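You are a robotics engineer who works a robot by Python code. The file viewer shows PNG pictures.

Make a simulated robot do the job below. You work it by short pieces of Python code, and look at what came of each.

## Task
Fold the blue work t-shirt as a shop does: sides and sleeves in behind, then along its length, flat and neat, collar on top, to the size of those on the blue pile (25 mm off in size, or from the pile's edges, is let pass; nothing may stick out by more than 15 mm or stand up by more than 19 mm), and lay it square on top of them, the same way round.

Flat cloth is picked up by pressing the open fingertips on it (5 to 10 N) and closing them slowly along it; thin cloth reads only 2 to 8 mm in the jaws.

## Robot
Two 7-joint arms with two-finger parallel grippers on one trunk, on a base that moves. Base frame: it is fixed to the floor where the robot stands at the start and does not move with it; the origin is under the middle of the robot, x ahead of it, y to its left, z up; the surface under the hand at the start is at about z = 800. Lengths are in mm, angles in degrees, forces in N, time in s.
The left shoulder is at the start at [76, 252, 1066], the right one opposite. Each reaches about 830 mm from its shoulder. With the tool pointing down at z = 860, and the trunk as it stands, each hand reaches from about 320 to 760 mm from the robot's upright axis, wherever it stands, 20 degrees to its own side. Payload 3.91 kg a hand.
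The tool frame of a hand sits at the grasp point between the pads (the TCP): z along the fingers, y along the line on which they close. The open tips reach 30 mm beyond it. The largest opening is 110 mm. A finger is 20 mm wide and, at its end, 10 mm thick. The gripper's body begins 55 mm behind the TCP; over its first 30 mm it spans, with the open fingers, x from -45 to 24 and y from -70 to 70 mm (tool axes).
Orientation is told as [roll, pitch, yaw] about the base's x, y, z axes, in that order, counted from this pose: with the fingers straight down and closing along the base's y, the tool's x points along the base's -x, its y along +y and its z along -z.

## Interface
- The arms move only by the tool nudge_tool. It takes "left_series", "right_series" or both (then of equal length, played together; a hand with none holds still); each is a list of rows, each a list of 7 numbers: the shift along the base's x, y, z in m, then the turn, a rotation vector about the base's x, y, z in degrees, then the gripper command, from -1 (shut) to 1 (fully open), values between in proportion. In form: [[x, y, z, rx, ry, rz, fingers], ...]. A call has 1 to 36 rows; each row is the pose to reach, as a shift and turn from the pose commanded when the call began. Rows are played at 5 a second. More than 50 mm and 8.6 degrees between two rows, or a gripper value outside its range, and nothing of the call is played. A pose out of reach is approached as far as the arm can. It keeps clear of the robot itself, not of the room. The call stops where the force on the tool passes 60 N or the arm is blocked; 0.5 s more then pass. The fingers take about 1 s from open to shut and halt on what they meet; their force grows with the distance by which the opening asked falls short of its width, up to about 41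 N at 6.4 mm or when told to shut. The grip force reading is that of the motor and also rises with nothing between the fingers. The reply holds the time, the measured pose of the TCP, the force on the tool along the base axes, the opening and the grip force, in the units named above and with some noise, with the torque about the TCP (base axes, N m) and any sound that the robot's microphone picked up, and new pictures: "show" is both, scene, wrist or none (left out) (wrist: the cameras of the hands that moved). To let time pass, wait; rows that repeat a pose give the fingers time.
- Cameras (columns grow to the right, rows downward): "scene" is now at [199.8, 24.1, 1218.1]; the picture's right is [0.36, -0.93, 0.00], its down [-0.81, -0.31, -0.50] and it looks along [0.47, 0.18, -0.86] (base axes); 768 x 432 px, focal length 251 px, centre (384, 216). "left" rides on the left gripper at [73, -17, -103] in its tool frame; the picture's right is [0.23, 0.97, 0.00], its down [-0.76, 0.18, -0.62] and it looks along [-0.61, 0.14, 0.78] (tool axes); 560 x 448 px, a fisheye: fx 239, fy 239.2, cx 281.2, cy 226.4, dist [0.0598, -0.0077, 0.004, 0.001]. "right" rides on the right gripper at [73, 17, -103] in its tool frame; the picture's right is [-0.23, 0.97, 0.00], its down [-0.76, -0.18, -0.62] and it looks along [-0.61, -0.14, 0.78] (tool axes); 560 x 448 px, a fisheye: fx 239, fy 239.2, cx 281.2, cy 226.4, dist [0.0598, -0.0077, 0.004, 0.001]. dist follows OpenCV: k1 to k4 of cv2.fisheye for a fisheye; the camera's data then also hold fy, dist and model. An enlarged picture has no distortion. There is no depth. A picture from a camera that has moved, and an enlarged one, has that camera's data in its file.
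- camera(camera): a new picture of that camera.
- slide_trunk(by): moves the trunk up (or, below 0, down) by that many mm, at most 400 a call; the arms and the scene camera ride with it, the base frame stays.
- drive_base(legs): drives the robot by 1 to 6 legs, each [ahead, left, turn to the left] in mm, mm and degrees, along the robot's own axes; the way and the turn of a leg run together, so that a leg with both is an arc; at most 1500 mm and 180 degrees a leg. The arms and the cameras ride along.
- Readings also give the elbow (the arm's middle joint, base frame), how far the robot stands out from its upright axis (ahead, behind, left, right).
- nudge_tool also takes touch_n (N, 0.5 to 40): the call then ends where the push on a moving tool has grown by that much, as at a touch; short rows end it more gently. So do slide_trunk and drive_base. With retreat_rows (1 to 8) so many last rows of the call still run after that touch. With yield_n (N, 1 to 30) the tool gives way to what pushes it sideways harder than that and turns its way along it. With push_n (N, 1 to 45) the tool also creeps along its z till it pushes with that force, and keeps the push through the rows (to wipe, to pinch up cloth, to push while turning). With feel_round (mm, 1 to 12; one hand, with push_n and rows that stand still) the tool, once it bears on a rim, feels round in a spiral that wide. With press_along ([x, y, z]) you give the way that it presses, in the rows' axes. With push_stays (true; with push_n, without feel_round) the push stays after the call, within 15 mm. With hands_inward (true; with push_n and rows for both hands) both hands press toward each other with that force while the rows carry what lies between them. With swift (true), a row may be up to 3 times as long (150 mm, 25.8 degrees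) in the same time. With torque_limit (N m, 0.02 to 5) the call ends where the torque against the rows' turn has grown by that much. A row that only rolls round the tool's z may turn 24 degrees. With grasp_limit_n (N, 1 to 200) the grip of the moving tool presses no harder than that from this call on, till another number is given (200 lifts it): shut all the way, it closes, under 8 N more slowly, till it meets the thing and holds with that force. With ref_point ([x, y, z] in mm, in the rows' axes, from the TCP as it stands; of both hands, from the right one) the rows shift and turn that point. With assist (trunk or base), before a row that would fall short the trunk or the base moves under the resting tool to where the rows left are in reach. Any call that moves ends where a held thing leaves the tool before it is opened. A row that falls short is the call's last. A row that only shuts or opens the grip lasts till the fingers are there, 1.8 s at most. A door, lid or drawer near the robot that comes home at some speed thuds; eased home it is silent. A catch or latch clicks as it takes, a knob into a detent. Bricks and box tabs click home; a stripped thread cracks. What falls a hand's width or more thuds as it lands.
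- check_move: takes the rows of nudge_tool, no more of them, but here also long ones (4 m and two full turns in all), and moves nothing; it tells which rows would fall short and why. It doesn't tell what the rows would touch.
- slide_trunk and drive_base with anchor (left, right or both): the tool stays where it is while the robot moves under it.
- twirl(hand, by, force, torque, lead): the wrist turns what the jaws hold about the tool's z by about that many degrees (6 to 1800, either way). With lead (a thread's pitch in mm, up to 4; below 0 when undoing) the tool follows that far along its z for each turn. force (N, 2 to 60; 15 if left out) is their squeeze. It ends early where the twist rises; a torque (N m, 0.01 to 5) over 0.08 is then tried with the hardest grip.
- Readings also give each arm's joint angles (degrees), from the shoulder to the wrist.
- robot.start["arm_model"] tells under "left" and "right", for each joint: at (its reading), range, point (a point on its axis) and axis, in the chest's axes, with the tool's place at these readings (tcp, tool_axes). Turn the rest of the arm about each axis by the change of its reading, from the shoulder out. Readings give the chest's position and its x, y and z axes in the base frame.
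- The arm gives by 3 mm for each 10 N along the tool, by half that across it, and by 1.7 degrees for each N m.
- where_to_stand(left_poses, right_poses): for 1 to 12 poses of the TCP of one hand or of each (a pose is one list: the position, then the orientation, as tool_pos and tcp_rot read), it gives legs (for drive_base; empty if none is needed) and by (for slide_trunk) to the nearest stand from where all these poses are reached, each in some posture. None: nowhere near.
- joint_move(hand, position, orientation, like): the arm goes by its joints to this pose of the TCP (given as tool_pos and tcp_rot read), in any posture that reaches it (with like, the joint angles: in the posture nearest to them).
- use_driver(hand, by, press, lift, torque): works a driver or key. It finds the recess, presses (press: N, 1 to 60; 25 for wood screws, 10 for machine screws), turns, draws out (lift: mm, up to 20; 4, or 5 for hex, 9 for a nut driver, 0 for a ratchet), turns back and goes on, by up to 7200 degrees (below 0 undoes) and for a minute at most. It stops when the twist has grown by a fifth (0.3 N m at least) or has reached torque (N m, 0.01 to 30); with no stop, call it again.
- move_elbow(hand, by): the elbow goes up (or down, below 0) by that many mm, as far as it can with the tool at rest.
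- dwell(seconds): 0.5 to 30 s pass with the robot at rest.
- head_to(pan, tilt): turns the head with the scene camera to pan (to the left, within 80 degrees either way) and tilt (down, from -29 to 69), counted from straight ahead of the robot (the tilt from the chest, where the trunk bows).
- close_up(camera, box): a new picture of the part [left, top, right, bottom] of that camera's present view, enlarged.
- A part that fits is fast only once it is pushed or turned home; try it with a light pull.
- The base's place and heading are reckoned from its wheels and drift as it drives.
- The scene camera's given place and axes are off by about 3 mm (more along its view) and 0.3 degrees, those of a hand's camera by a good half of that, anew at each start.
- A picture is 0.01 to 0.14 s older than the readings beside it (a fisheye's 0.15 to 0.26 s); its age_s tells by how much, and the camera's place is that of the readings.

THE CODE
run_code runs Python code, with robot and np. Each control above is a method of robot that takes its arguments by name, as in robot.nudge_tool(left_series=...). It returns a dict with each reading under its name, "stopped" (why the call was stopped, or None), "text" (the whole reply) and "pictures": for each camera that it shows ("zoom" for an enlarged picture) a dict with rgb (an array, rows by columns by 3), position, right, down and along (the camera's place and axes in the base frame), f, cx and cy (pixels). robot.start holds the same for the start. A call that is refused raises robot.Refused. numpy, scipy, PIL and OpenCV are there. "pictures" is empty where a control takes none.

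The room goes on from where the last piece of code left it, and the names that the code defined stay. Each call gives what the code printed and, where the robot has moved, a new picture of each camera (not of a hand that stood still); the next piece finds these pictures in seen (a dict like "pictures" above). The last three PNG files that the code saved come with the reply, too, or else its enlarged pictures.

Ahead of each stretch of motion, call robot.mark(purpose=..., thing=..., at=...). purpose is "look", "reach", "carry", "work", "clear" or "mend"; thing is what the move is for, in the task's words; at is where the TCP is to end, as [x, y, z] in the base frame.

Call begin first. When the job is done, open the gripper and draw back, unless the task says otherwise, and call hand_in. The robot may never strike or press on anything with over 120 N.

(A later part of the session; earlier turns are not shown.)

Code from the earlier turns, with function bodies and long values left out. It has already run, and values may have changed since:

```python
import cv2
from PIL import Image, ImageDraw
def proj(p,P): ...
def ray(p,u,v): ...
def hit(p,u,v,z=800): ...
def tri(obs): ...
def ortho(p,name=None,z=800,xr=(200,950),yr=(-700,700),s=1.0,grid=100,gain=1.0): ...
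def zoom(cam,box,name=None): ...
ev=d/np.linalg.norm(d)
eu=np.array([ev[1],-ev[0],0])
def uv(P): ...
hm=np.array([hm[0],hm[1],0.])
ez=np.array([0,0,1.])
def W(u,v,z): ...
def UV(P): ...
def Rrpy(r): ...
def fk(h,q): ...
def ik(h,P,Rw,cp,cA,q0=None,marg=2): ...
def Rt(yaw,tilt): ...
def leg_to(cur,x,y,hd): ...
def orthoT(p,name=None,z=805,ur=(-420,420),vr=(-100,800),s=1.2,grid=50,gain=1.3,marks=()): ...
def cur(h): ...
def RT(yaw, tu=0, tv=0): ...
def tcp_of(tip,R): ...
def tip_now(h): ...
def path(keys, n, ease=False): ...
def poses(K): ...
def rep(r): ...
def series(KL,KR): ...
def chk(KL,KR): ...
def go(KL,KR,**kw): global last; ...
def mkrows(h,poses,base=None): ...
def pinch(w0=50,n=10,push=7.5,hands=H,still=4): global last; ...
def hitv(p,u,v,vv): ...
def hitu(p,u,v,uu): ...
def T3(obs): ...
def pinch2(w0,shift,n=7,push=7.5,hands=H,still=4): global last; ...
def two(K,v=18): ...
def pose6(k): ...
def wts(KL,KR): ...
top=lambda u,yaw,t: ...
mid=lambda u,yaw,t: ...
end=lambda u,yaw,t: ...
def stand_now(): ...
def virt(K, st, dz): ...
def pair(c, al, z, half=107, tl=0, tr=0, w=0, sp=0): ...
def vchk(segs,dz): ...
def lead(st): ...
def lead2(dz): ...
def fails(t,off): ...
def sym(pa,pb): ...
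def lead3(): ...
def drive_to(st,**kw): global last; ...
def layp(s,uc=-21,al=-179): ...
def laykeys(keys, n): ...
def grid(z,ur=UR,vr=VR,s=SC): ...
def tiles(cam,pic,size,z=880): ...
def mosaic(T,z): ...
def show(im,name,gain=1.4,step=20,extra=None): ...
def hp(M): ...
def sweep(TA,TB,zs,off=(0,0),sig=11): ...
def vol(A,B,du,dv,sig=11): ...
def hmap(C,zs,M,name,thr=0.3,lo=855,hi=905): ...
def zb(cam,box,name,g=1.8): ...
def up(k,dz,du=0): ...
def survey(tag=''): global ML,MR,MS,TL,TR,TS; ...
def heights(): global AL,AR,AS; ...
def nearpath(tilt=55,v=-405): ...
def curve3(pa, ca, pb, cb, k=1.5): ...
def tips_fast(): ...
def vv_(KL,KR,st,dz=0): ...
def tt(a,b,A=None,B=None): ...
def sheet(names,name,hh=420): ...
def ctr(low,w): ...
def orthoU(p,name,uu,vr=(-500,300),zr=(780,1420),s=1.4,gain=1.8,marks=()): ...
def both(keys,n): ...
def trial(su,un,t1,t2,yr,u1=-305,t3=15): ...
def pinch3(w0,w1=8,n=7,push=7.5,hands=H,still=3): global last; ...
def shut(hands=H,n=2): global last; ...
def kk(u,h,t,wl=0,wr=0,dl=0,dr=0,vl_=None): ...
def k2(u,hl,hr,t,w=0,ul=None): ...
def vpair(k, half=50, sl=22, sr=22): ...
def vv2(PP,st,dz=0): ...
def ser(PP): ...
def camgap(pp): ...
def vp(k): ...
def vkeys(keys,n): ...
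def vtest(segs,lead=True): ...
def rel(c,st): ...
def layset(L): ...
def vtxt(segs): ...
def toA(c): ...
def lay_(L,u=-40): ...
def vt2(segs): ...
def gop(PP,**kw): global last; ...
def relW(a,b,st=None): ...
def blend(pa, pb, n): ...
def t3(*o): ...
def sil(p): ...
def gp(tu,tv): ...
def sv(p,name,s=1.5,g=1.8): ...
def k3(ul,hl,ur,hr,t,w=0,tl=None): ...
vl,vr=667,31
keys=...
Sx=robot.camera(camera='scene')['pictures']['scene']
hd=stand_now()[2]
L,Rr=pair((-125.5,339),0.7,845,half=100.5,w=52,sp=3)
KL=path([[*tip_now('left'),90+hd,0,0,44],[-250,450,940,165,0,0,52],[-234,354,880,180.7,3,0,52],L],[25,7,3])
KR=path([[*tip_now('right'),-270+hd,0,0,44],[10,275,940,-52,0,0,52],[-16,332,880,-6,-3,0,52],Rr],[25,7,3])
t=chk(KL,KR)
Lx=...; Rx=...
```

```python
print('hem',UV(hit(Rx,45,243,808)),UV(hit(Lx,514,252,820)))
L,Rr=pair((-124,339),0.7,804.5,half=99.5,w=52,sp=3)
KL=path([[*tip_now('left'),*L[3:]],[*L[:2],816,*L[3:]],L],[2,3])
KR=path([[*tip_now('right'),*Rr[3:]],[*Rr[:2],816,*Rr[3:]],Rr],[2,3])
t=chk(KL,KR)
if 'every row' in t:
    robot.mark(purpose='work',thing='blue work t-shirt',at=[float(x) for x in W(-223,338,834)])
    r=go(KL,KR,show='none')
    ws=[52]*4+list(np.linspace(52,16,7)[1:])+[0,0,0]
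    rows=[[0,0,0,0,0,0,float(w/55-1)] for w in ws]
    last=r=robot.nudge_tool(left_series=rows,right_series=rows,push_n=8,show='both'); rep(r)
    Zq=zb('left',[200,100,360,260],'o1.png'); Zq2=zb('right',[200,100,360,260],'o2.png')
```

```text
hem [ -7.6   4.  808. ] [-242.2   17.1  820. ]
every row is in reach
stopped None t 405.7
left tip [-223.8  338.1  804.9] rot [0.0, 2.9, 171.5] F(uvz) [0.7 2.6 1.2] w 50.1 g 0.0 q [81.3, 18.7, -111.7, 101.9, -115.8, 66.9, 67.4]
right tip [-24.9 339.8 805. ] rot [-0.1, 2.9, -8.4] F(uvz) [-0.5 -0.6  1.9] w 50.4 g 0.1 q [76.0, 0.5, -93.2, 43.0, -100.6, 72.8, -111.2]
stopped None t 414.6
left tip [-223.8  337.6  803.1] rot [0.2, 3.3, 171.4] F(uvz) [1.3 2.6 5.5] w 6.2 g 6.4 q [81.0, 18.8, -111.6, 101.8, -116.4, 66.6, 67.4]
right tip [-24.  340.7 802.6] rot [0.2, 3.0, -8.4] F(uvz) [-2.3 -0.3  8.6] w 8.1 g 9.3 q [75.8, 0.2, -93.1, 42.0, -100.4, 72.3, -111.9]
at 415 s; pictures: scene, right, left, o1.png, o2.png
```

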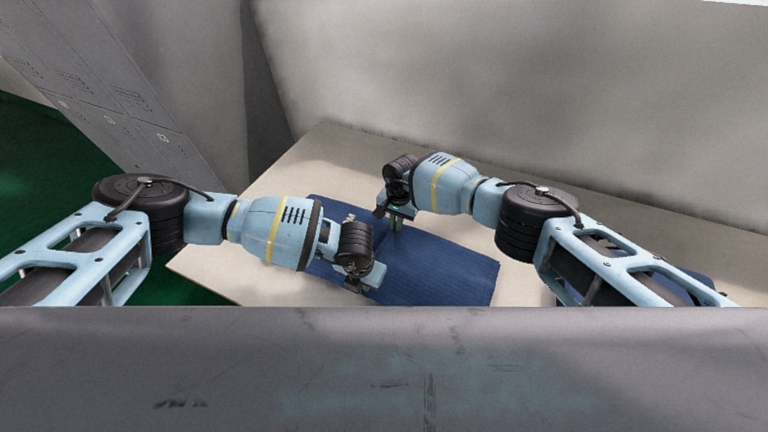

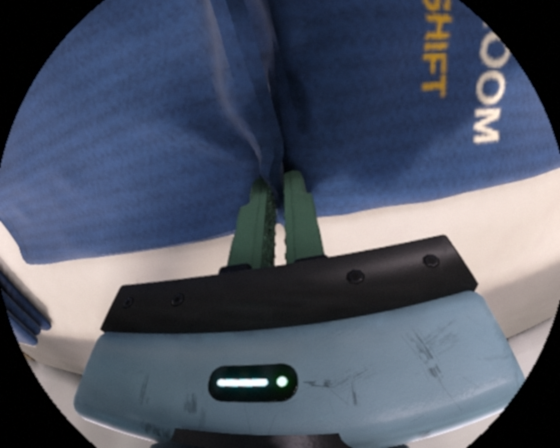

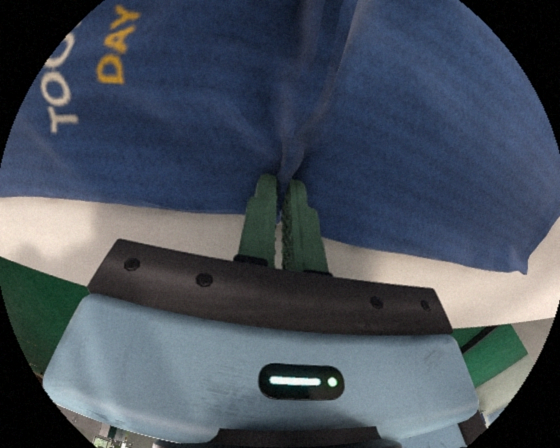

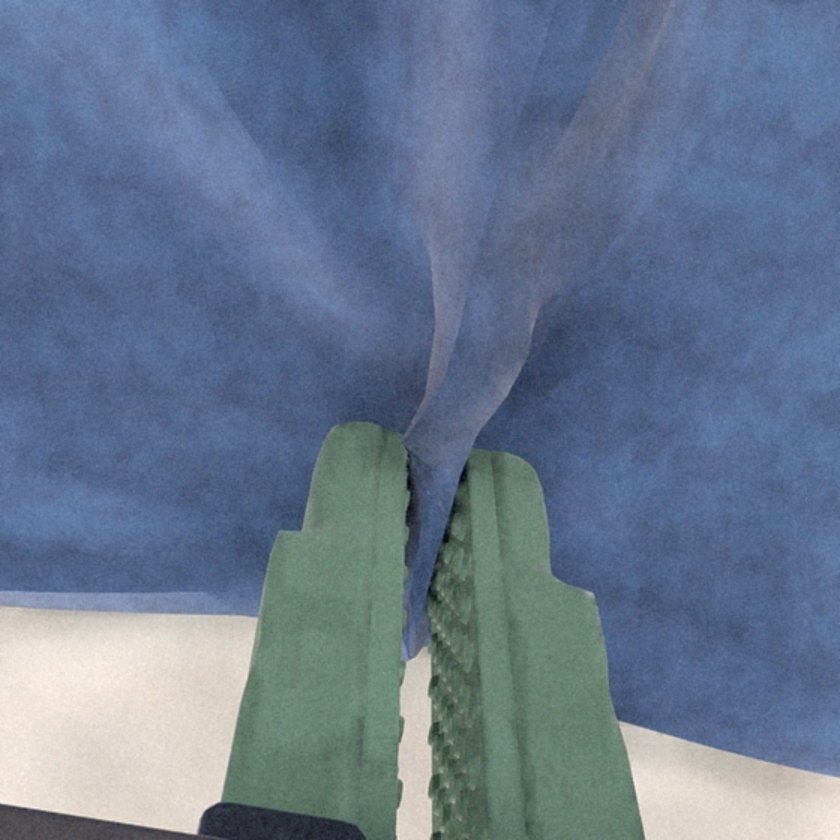

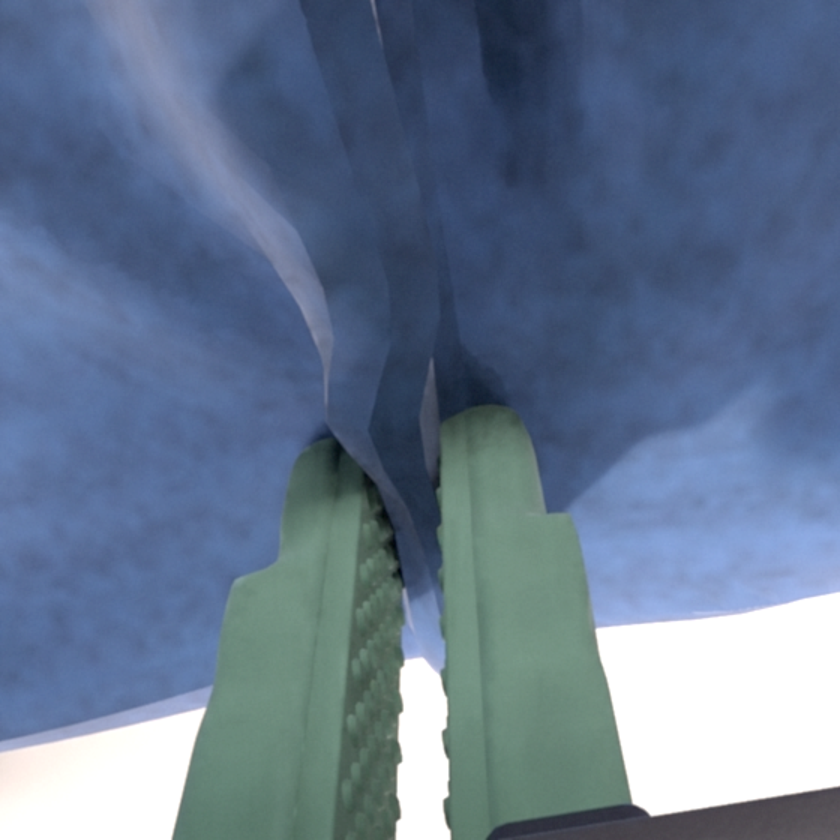

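```python
print(r['text'][:700])
r=shut(n=3)
Zq=zb('left',[200,100,360,260],'o1.png'); Zq2=zb('right',[200,100,360,260],'o2.png')
```

```text
clock: 414.6
left_tool_pos: [458.9, 144.4, 833.1]
left_tcp_rot: [0.2, 3.3, 171.4]
left_wrist_force: [1.7, 2.4, 5.5]
left_mean force: [1.4, 2.71, 7.72]
left_moment: [-0.32, 0.16, -0.14]
left_gripper_width: 6.2
left_grip_force: 6.4
left_joint angles: [81.0, 18.8, -111.6, 101.8, -116.4, 66.6, 67.4]
left_elbow: [348.9, 410.0, 1149.0]
right_tool_pos: [659.9, 115.1, 832.6]
right_tcp_rot: [0.2, 3.0, -8.4]
right_wrist_force: [-2.3, 0.1, 8.6]
right_mean force: [-1.05, -0.59, 7.78]
right_moment: [0.01, -0.06, 0.0]
right_gripper_width: 8.1
right_grip_force: 9.3
right_joint angles: [75.8, 0.2, -93.1, 42.0, -100.4, 72.3, -111.9]
right_elbow: [503.1, -123.9, 1126.8]
left joints allow a turn about the tool
stopped None t 415.3
left tip [-223.8  337.6  803.1] rot [0.2, 3.3, 171.4] F(uvz) [1.4 2.8 6.4] w 6.2 g 7.0 q [80.9, 18.8, -111.6, 101.8, -116.5, 66.5, 67.4]
right tip [-24.  340.6 802.6] rot [0.2, 3.0, -8.4] F(uvz) [-1.9 -0.3  8.2] w 8.1 g 9.9 q [75.7, 0.1, -93.0, 41.9, -100.3, 72.3, -112.0]
at 415 s; pictures: scene, o1.png, o2.png
```

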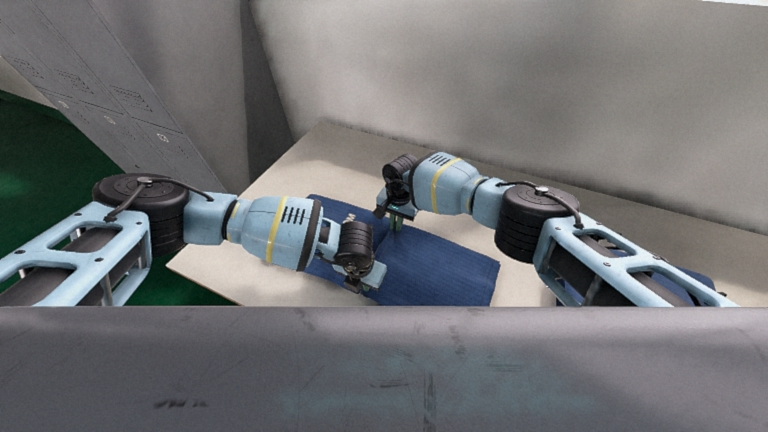

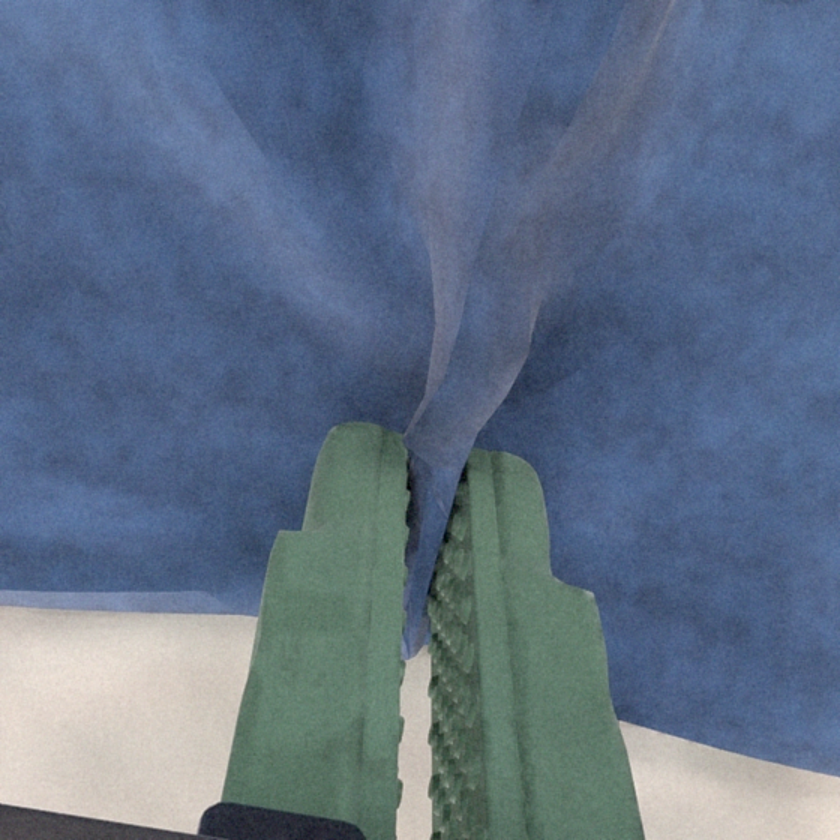

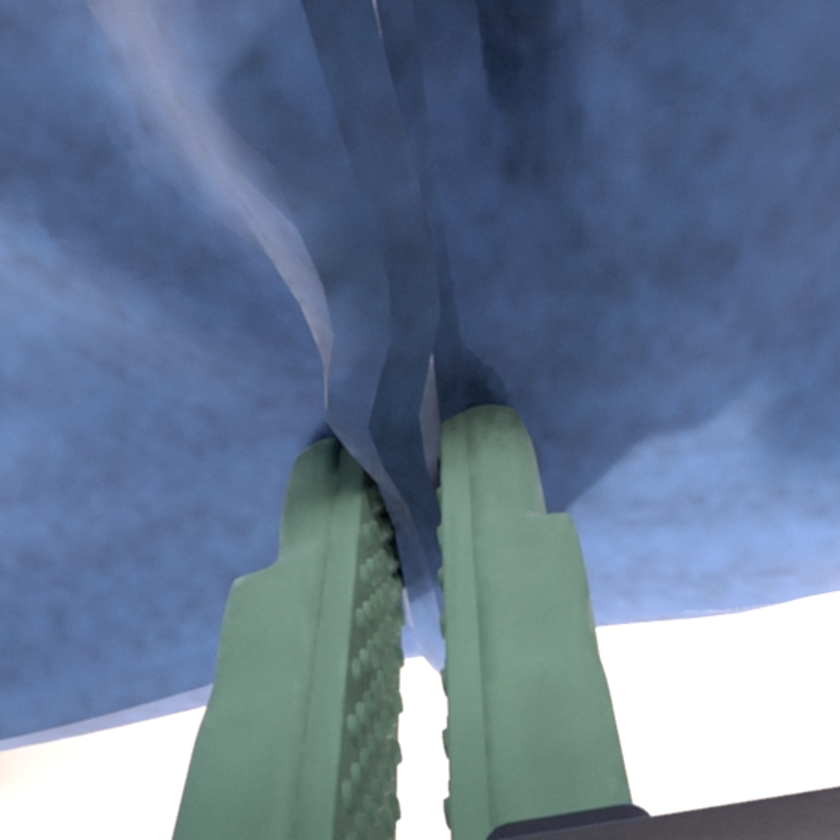

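```python
l0,r0=tip_now('left'),tip_now('right')
KL=path([[*l0,180.7,3,0,0],[l0[0]-.3,l0[1],830,180.7,3,0,0],[l0[0]-1,l0[1],900,180.7,3,0,0]],[3,4])
KR=path([[*r0,0.7,-3,0,0],[r0[0]+.3,r0[1],830,0.7,-3,0,0],[r0[0]+1,r0[1],900,0.7,-3,0,0]],[3,4])
t=chk(KL,KR)
if 'every row' in t:
    robot.mark(purpose='work',thing='blue work t-shirt',at=[float(x) for x in W(-224,338,1230)])
    r=go(KL,KR,show='both')
    Zc=zb('scene',[250,170,520,310],'o3.png',g=2.1)
    Zq=zb('left',[170,90,390,290],'o1.png'); Zq2=zb('right',[170,90,390,290],'o2.png')
```

```text
every row is in reach
stopped None t 417.9
left tip [-225.2  338.   896.5] rot [-0.1, 2.6, 172.0] F(uvz) [ 0.6  2.6 -1. ] w 5.9 g 5.4 q [90.2, 21.6, -106.1, 111.5, -107.1, 74.4, 69.6]
right tip [-23.9 340.4 896.7] rot [0.1, 3.1, -8.4] F(uvz) [-0.6 -0.2  0.4] w 7.2 g 5.5 q [84.1, 6.7, -90.8, 57.8, -97.7, 81.1, -104.0]
at 418 s; pictures: scene, right, left, o3.png, o1.png, o2.png
```

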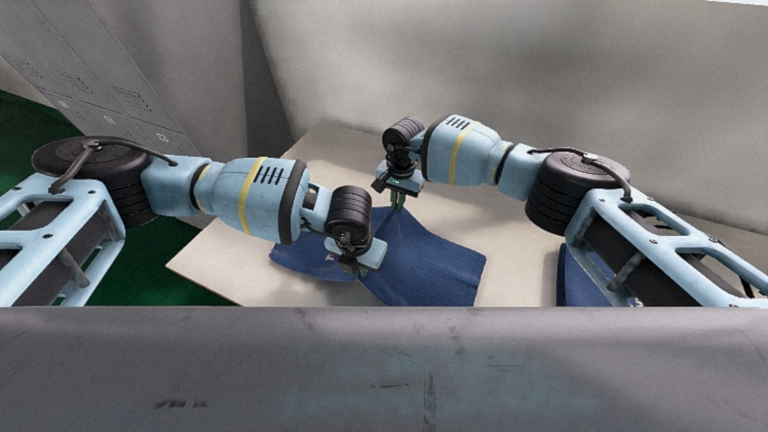

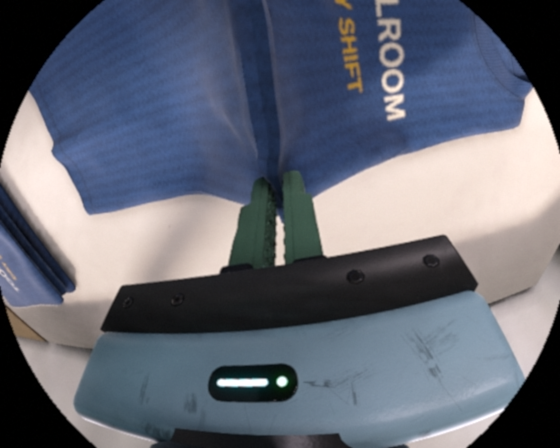

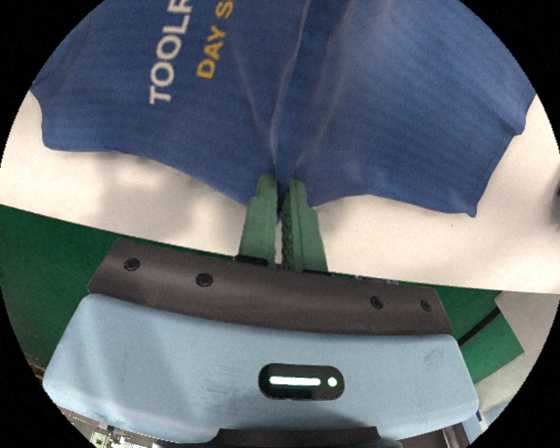

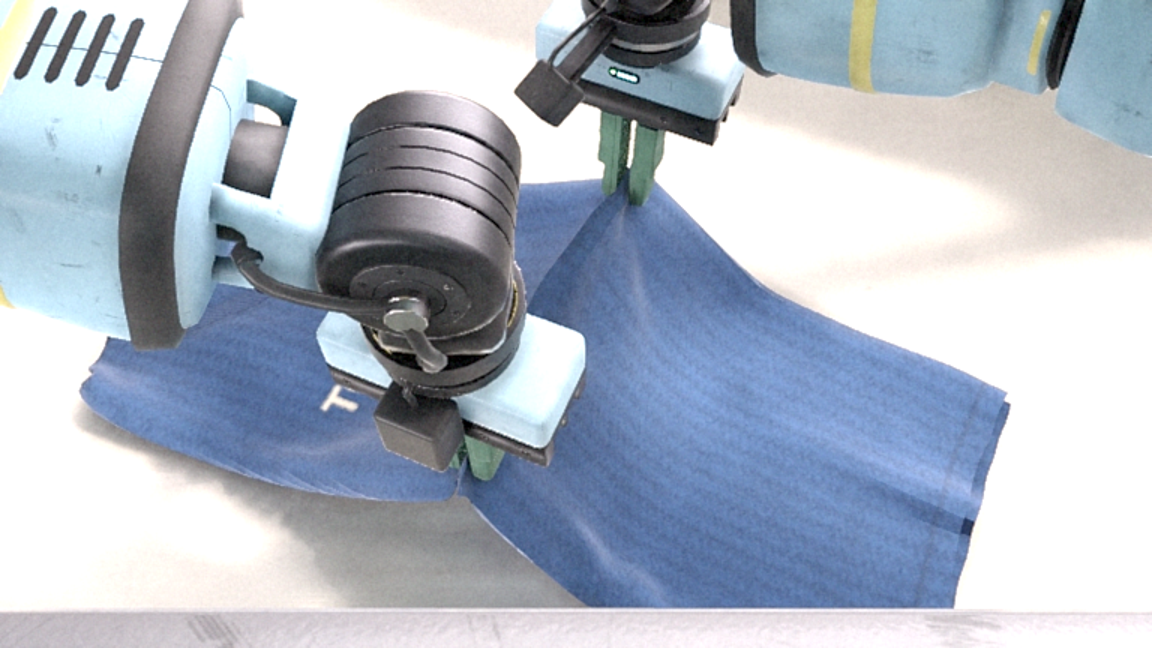

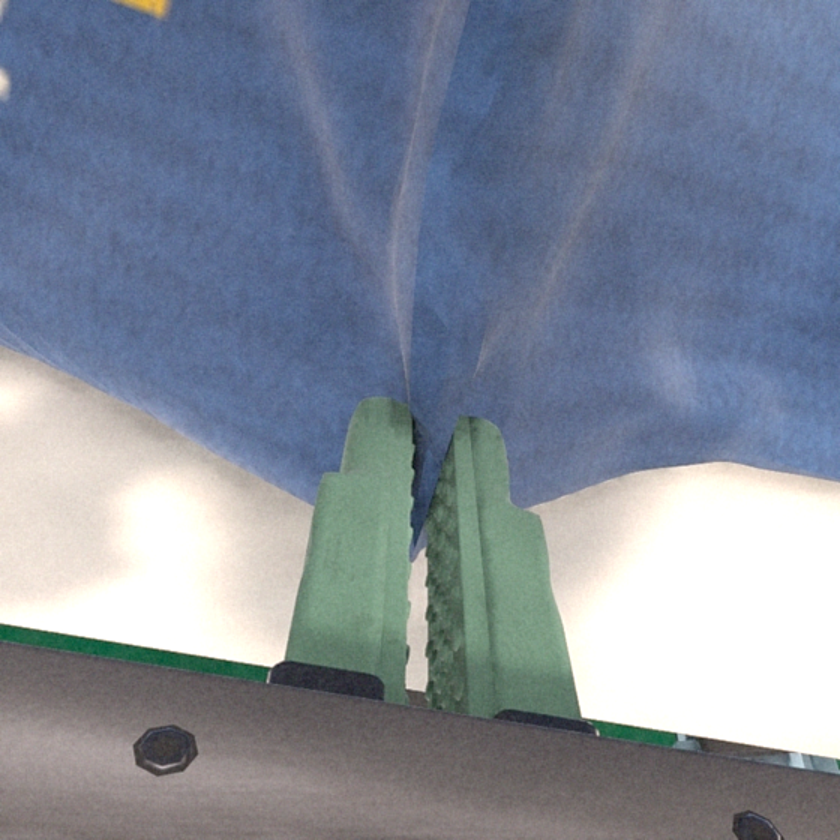

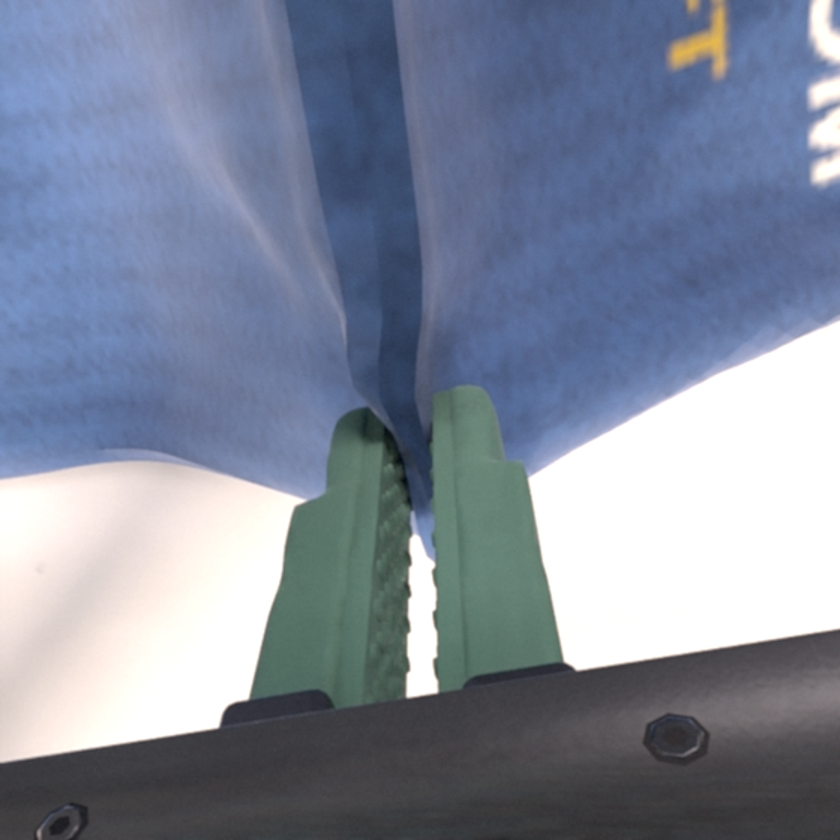

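```python
l0,r0=tip_now('left'),tip_now('right')
KL=path([[l0[0],l0[1],900,180.7,3,0,0],[-225.3,338,1170,180.7,3,0,0],[-225.3,338,1200,180.7,3,0,0]],[13,3])
KR=path([[r0[0],r0[1],900,0.7,-3,0,0],[-23.2,340.5,1170,0.7,-3,0,0],[-23.2,340.5,1200,0.7,-3,0,0]],[13,3])
t=chk(KL,KR)
if 'every row' in t:
    r=go(KL,KR,show='both')
    Zc=zb('scene',[270,100,510,310],'o3.png',g=2.1); Za=zb('left',[170,0,400,230],'o1.png'); Zb=zb('right',[170,0,400,230],'o2.png')
```

```text
every row is in reach
stopped None t 421.7
left tip [-225.3  337.6 1199.3] rot [-0.3, 3.0, 171.3] F(uvz) [ 0.8  2.7 -1.6] w 5.9 g 5.2 q [116.8, 22.7, -81.4, 109.8, -71.1, 97.6, 65.0]
right tip [ -23.4  340.1 1199.3] rot [0.0, 3.1, -8.5] F(uvz) [-0.7 -0.2  0. ] w 7.2 g 5.5 q [111.7, 5.2, -82.8, 54.6, -80.5, 105.4, -103.7]
at 423 s; pictures: scene, right, left, o3.png, o1.png, o2.png
```

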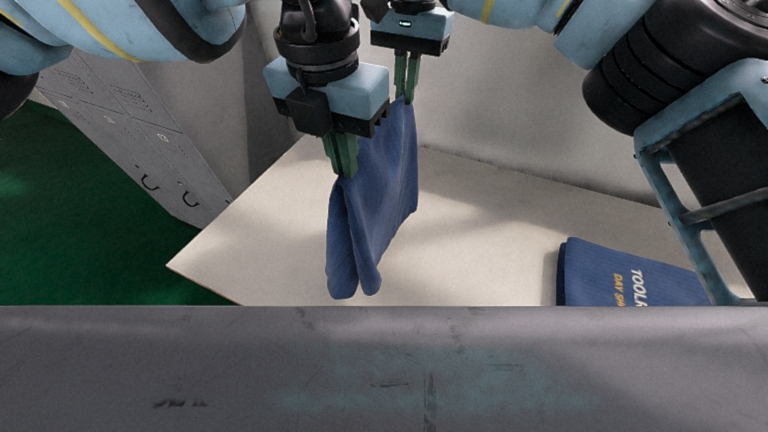

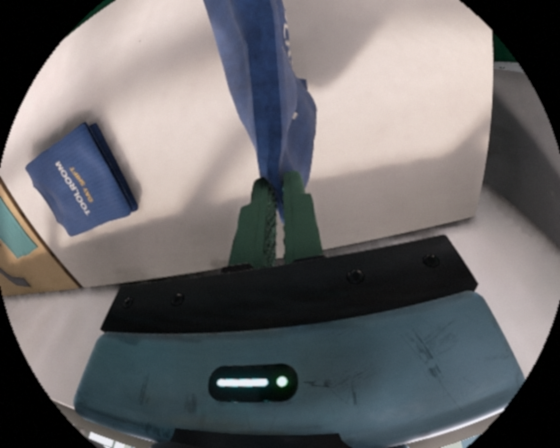

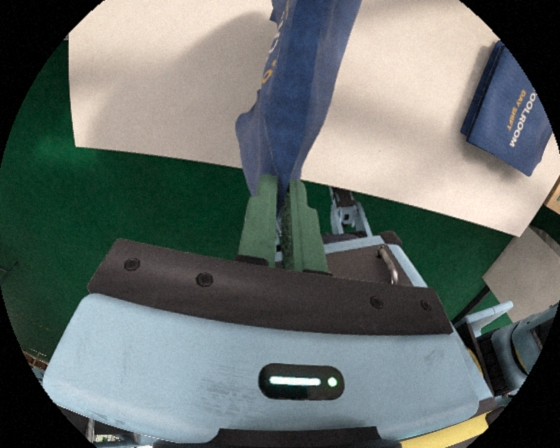

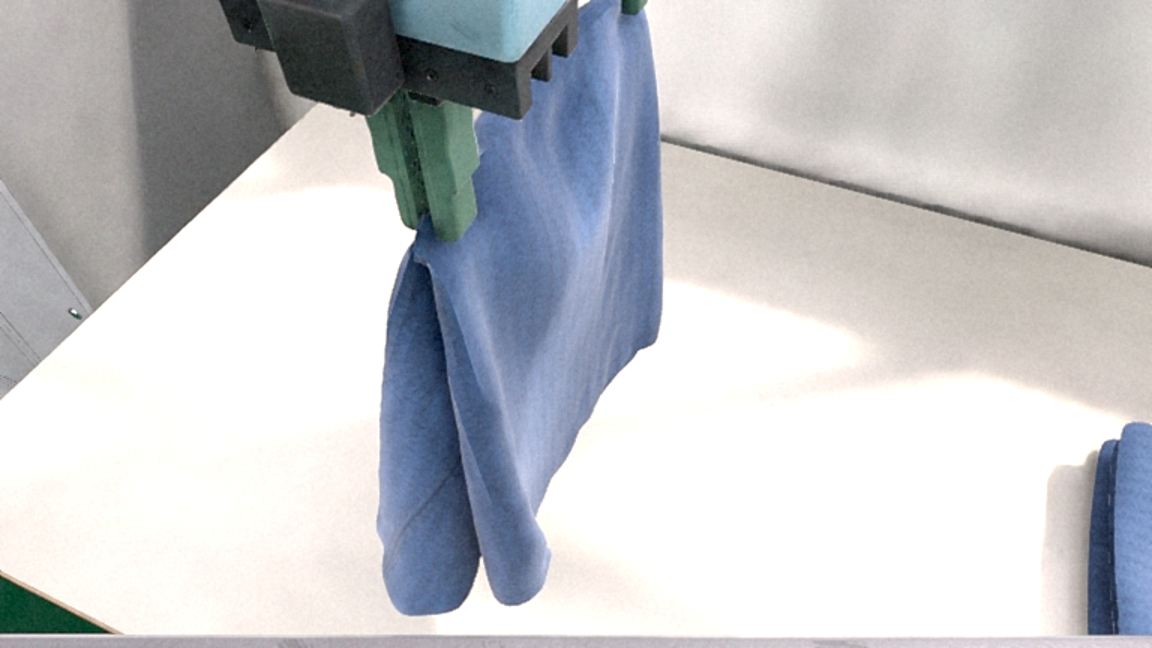

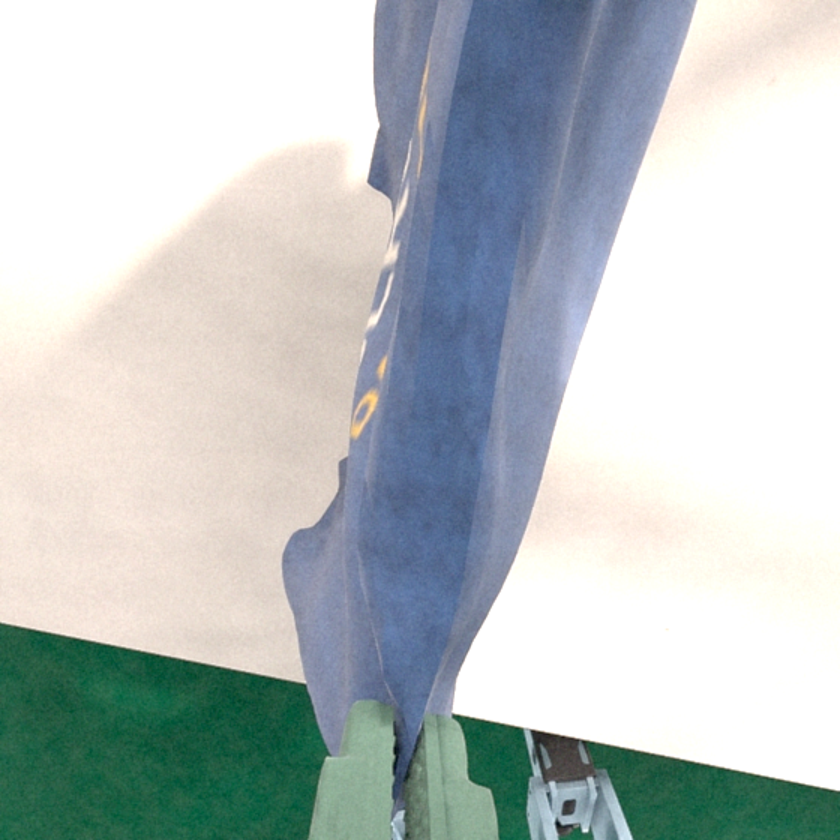

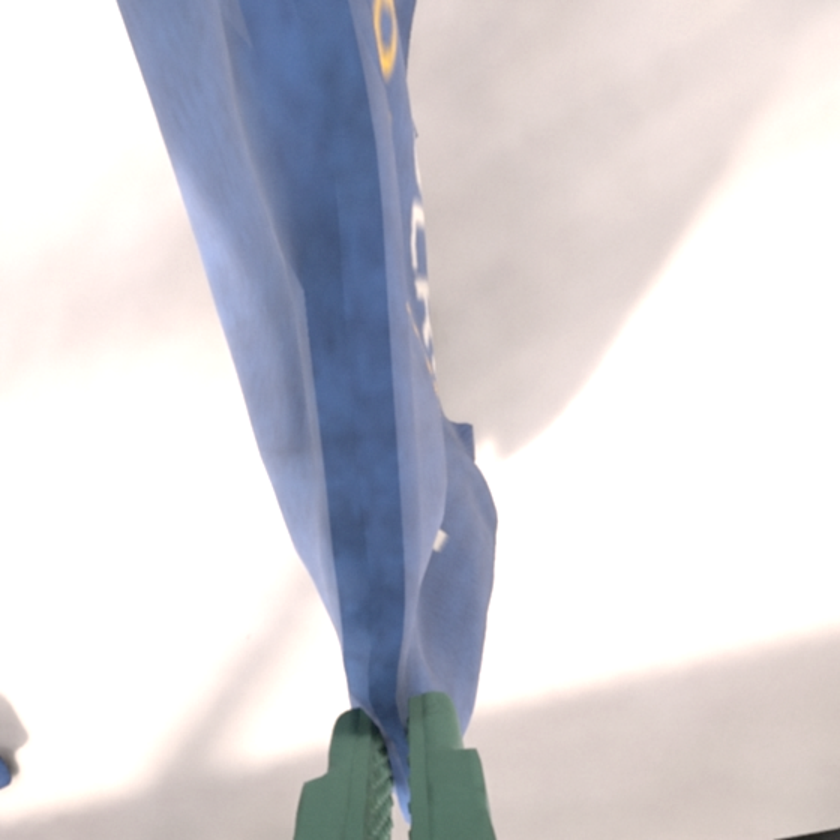

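```python
for q,z in (((430,612),878),((385,575),878),((515,603),885),((548,560),885),((655,343),885),((422,258),1195)):
    print(q,UV(hit(Zc,q[0]/1.5,q[1]/1.5,z)).round(0))
print('left cam',[UV(hit(Za,a/1.5,b/1.5,z)).round(0) for a,b,z in ((368,182,850),(341,460,850),(285,560,875))])
print('right cam',[UV(hit(Zb,a/1.5,b/1.5,z)).round(0) for a,b,z in ((472,425,850),(497,520,875),(416,130,850))])
HALF=101.0; SP=3
B1=np.array([-505,-260,-22.]); stA=stand_now(); da=stA[2]-B1[2]; a=np.radians(da); Q2=np.array([[np.cos(a),-np.sin(a)],[np.sin(a),np.cos(a)]])
cE=stA[:2]+Q2@(np.array([-19,-480])-B1[:2]); alE=-180+da; lean=Q2@np.array([0,-25.])
l0,r0=tip_now('left'),tip_now('right'); c0=(l0+r0)/2; print(cE,alE,lean,np.linalg.norm(l0-r0)/2)
KL=[];KR=[]
n=30
for i in range(1,n+1):
    x=i/n; f=0.5*x+0.5*(3*x*x-2*x**3)
    L,Rr=pair(c0[:2]+(cE-c0[:2])*f,0.7+(alE-0.7)*f,c0[2]+(1240-c0[2])*min(1,f*1.5),half=HALF,sp=SP)
    g=max(0,(f-0.4)/0.6); L[4]+=lean[0]*g; L[5]+=lean[1]*g
    KL.append(L);KR.append(Rr)
print([round(camgap(pp)) for pp in zip(poses(KL),poses(KR))])
t=chk(KL,KR)
def lk(keys,n):
    K=path(keys,n); return [pair(k[:2],k[3],k[2],half=HALF,tl=k[4],tr=k[5],w=k[6],sp=SP) for k in K]
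lay1=[[-19,-480,1240,-180,25,0,0],[-15,-494,1195,-180,27,0,0],[-14,-490,1170,-180,28,0,0],[-14,-445,1160,-180,29,0,0],[-14,-385,1140,-180,30,0,0],[-14,-332,1099,-180,32,2,0],[-14,-290,1058,-180,33,4,0],[-14,-268,1036,-180,34,5,0]]
lay2=[[-14,-268,1036,-180,34,5,0],[-16,-200,972,-180,37,16,0],[-17,-162,919,-180,39,27,0],[-17,-143,884,-180,40,34,0],[-17,-102,900,-180,24,18,30]]
PA=list(zip(KL[4::5],KR[4::5]))
print(vchk([(stA,PA),(B1,lk(lay1,1)),(np.array([-502,-160,-20.]),lk(lay1[-2:],1)),(np.array([-500,-60,-18.]),lk([lay2[0]]+lay2,1))],0))
print([round(camgap((poses([p[0]])[0],poses([p[1]])[0]))) for p in lk(lay1+lay2,1)])
```

```text
(430, 612) [-295.  355.  878.]
(385, 575) [-285.  399.  878.]
(515, 603) [-265.  300.  885.]
(548, 560) [-226.  293.  885.]
(655, 343) [  4. 294. 885.]
(422, 258) [-244.  341. 1195.]
left cam [array([-61., 393., 850.]), array([-197.,  384.,  850.]), array([-265.,  411.,  875.])]
right cam [array([-72., 394., 850.]), array([-15., 401., 875.]), array([-210.,  384.,  850.])]
[-27.4 357.2] -132.8722654270503 [ 18.3 -17. ] 100.94901840322433
[7, 7, 7, 7, 7, 7, 7, 7, 7, 7, 7, 7, 9, 14, 19, 24, 28, 32, 35, 37, 39, 40, 39, 39, 39, 39, 39, 39, 39, 40]
every row is in reach
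right hand would fall short: row 18 (row 18: the arm would meet the robot's body; short by 9.0 mm and 2.0 degrees; another posture of the arm reaches the last pose; with assist the robot looks for a place from which the rows are in reach)
[45, 47, 50, 52, 52, 50, 50, 50, 30, 14, 10, 10]
at 423 s; pictures: scene
```

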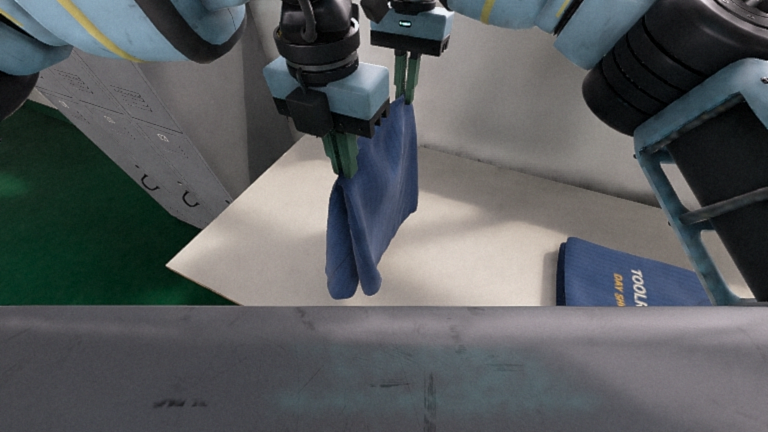

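```python
KLt,KRt=KL,KR
KL=[];KR=[]
cM=np.array([-60,352.]); alM=-65.
for i in range(1,16):
    x=i/15; f=0.4*x+0.6*(3*x*x-2*x**3)
    L,Rr=pair(c0[:2]+(cM-c0[:2])*f,0.7+(alM-0.7)*f,c0[2]+(1240-c0[2])*f,half=HALF,sp=SP)
    KL.append(L);KR.append(Rr)
t=chk(KL,KR)
if 'every row' in t:
    robot.mark(purpose='carry',thing='blue work t-shirt',at=[float(x) for x in W(-19,-480,1270)])
    r=go(KL,KR,show='both')
def orthoP(p,name,c,al,off=0,xr=(-220,220),zr=(820,1320),s=1.8,gain=2.0):
    d=np.array([np.cos(np.radians(al)),np.sin(np.radians(al))]); nn=np.array([-d[1],d[0]])
    xs=np.arange(xr[0],xr[1],1/s); zs_=np.arange(zr[1],zr[0],-1/s)
    Z_,X=np.meshgrid(zs_,xs,indexing='ij')
    U=c[0]+X*d[0]+off*nn[0]; V=c[1]+X*d[1]+off*nn[1]
    P=hm+U[...,None]*eu+V[...,None]*ev+Z_[...,None]*ez
    q=proj(p,P).astype(np.float32); im=cv2.remap(p['rgb'],q[...,0],q[...,1],cv2.INTER_CUBIC)
    I=Image.fromarray(np.clip((im/255.)**0.7*255*gain/1.5,0,255).astype(np.uint8)); D=ImageDraw.Draw(I,'RGBA')
    for z in range(int(np.ceil(zr[0]/50))*50,int(zr[1])+1,50):
        D.line([(0,(zr[1]-z)*s),(I.width,(zr[1]-z)*s)],fill=(255,255,0,60)); D.text((2,(zr[1]-z)*s),str(z),fill=(255,0,0))
    for x in range(int(np.ceil(xr[0]/25))*25,int(xr[1])+1,25):
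        D.line([((x-xr[0])*s,0),((x-xr[0])*s,I.height)],fill=(255,255,0,60)); D.text(((x-xr[0])*s+2,2),str(x),fill=(255,0,0))
    I.save(name); return I
Zc=zb('scene',[270,60,510,290],'o3.png',g=2.1)
orthoP(Zc,'o1.png',cM,alM,0)
```

```text
every row is in reach
stopped None t 426.8
left tip [-103.1  443.5 1240.3] rot [0.2, 2.9, 105.9] F(uvz) [ 0.4  1.7 -1. ] w 3.9 g 40.9 q [117.4, 18.2, -84.1, 71.1, -74.4, 104.5, -33.7]
right tip [ -18.1  260.2 1239.9] rot [0.0, 2.7, -73.8] F(uvz) [-0.5 -0.2 -0.3] w 6.8 g 5.0 q [119.3, 21.2, -87.4, 73.2, -72.2, 102.9, -35.2]
at 427 s; pictures: scene, right, left, o3.png, o1.png
```

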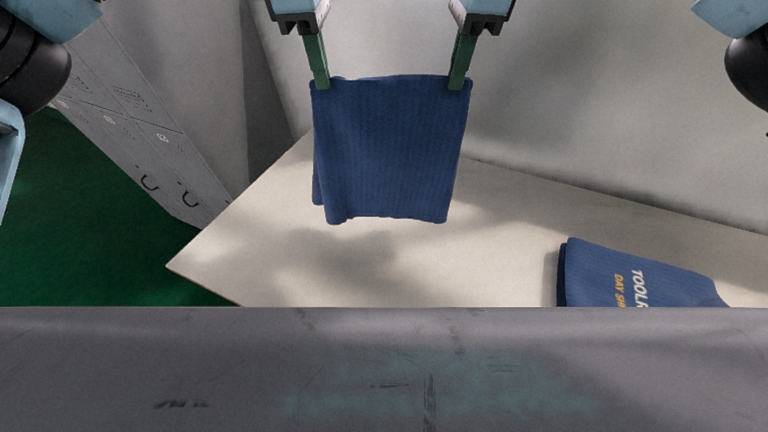

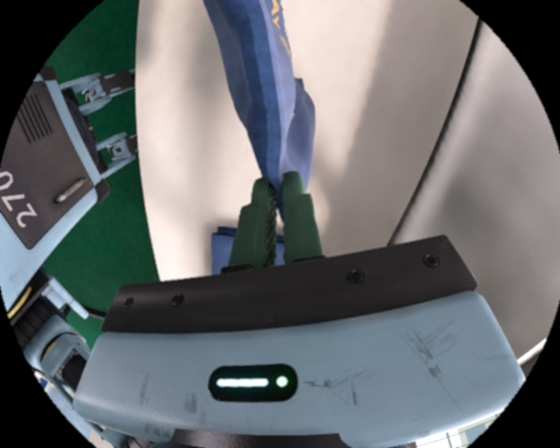

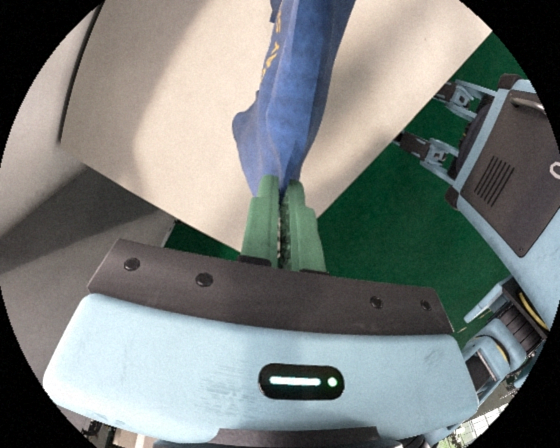

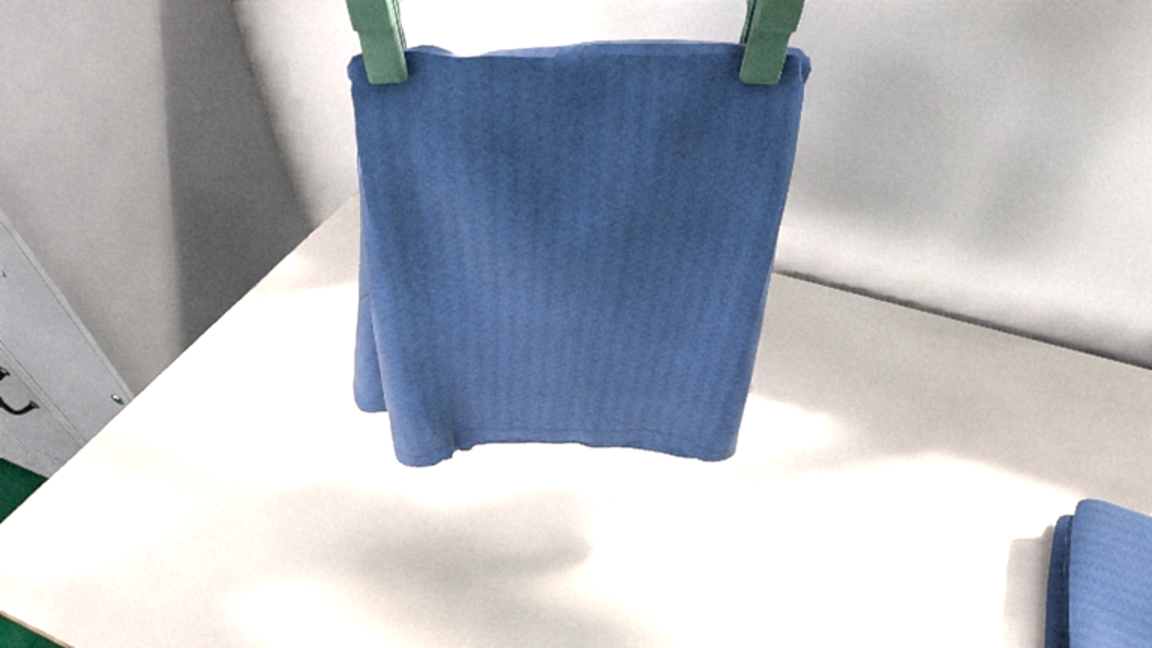

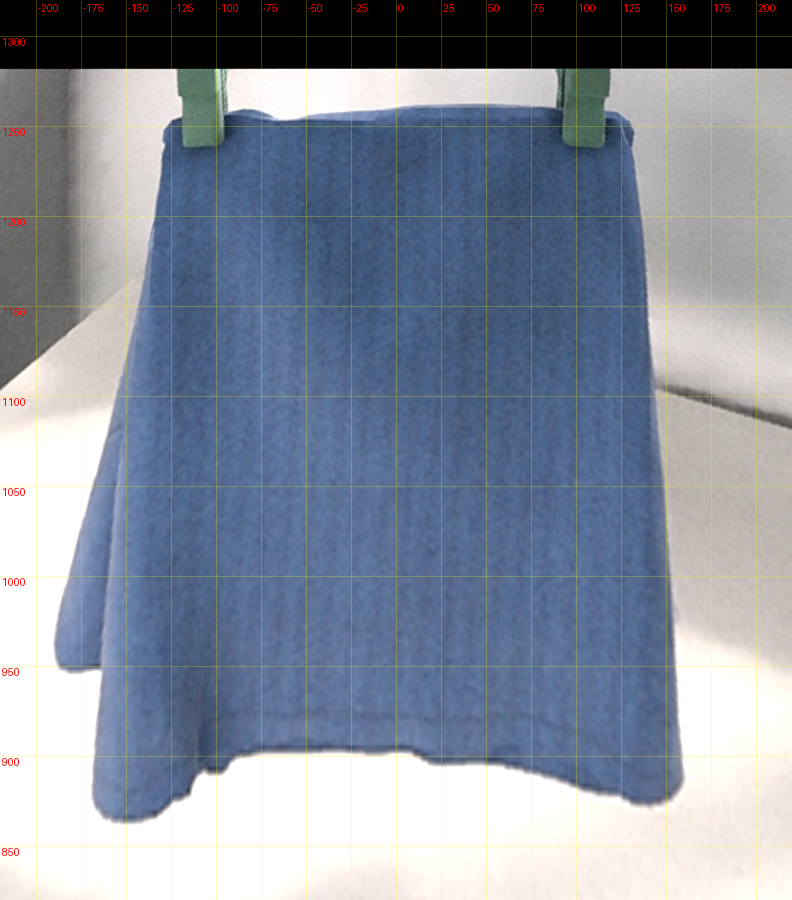

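```python
stB=np.array([-505,215,-22.]); UL=-60; stA=stand_now(); da=stA[2]-stB[2]; a=np.radians(da); Q2=np.array([[np.cos(a),-np.sin(a)],[np.sin(a),np.cos(a)]])
cE=stA[:2]+Q2@(np.array([UL,5])-stB[:2]); alE=-180+da; lean=Q2@np.array([0,-25.])
l0,r0=tip_now('left'),tip_now('right'); c0=(l0+r0)/2; print(cE,alE)
KL=[];KR=[]; n=15
for i in range(1,n+1):
    x=i/n; f=0.5*x+0.5*(3*x*x-2*x**3)
    L,Rr=pair(c0[:2]+(cE-c0[:2])*f,alM+(alE-alM)*f,c0[2]+(1185-c0[2])*f,half=HALF,sp=SP)
    L[4]+=lean[0]*f; L[5]+=lean[1]*f
    KL.append(L);KR.append(Rr)
t=chk(KL,KR)
layA=[[UL,5,1185,-180,25,0,0],[UL,12,1135,-180,27,0,0],[UL,75,1105,-180,29,0,0],[UL,140,1068,-180,31,2,0],[UL-4,198,1030,-180,33,5,0]]
layB=[[UL-4,198,1030,-180,33,5,0],[UL-6,262,972,-180,36,14,0],[UL-8,322,905,-180,38,24,0],[UL-8,372,832,-180,38,28,0],[UL-8,396,866,-180,24,18,30]]
PA=list(zip(KL[4::5],KR[4::5]))
for vC in (400,420,440,470):
    print(vC,vchk([(stA,PA),(stB,lk([layA[0]]+layA,1)),(np.array([-503,(215+vC)/2,-20.]),lk(layA[-2:],1)),(np.array([-502,vC,-18.]),lk([layB[0]]+layB,1))],0))
```

```text
[-62.6 334. ] -132.8722654270503
every row is in reach
400 right hand would fall short: row 13 (row 13: the arm would meet the robot's body; short by 12.0 mm and 1.0 degrees; another posture of the arm reaches the last pose; with assist the robot looks for a place from which the rows are in reach)
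420 every row is in reach
440 every row is in reach
470 every row is in reach
at 428 s; pictures: scene
```

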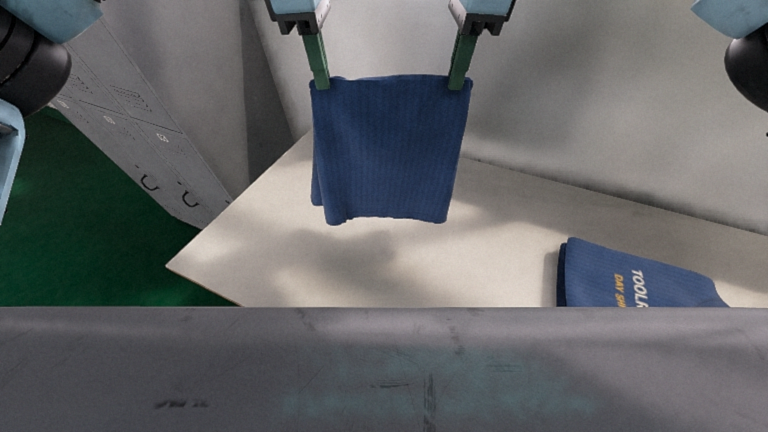

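```python
robot.mark(purpose='mend',thing='blue work t-shirt',at=[float(x) for x in W(-18,260,1267)])
K_=[pair(cM,alM,1240,half=HALF,sp=s) for s in (3,9,15,21,27,27)]
r=go([k[0] for k in K_],[k[1] for k in K_],show='scene',grasp_limit_n=40)
Zc=zb('scene',[270,60,510,290],'o3.png',g=2.1)
orthoP(Zc,'o1.png',cM,alM,0);
```

```text
stopped None t 430.0
left tip [-101.8  443.5 1240. ] rot [0.0, 27.2, 105.9] F(uvz) [-0.4  1.4 -0.9] w 3.8 g 41.0 q [108.8, 30.3, -74.4, 79.6, -67.9, 90.2, -35.3]
right tip [ -16.6  260.7 1239.7] rot [-0.1, 27.3, -74.3] F(uvz) [-0.9  0.2 -0.5] w 6.8 g 4.1 q [110.8, 33.4, -77.8, 80.5, -65.2, 88.9, -37.2]
at 430 s; pictures: scene, right, left, o3.png, o1.png
```

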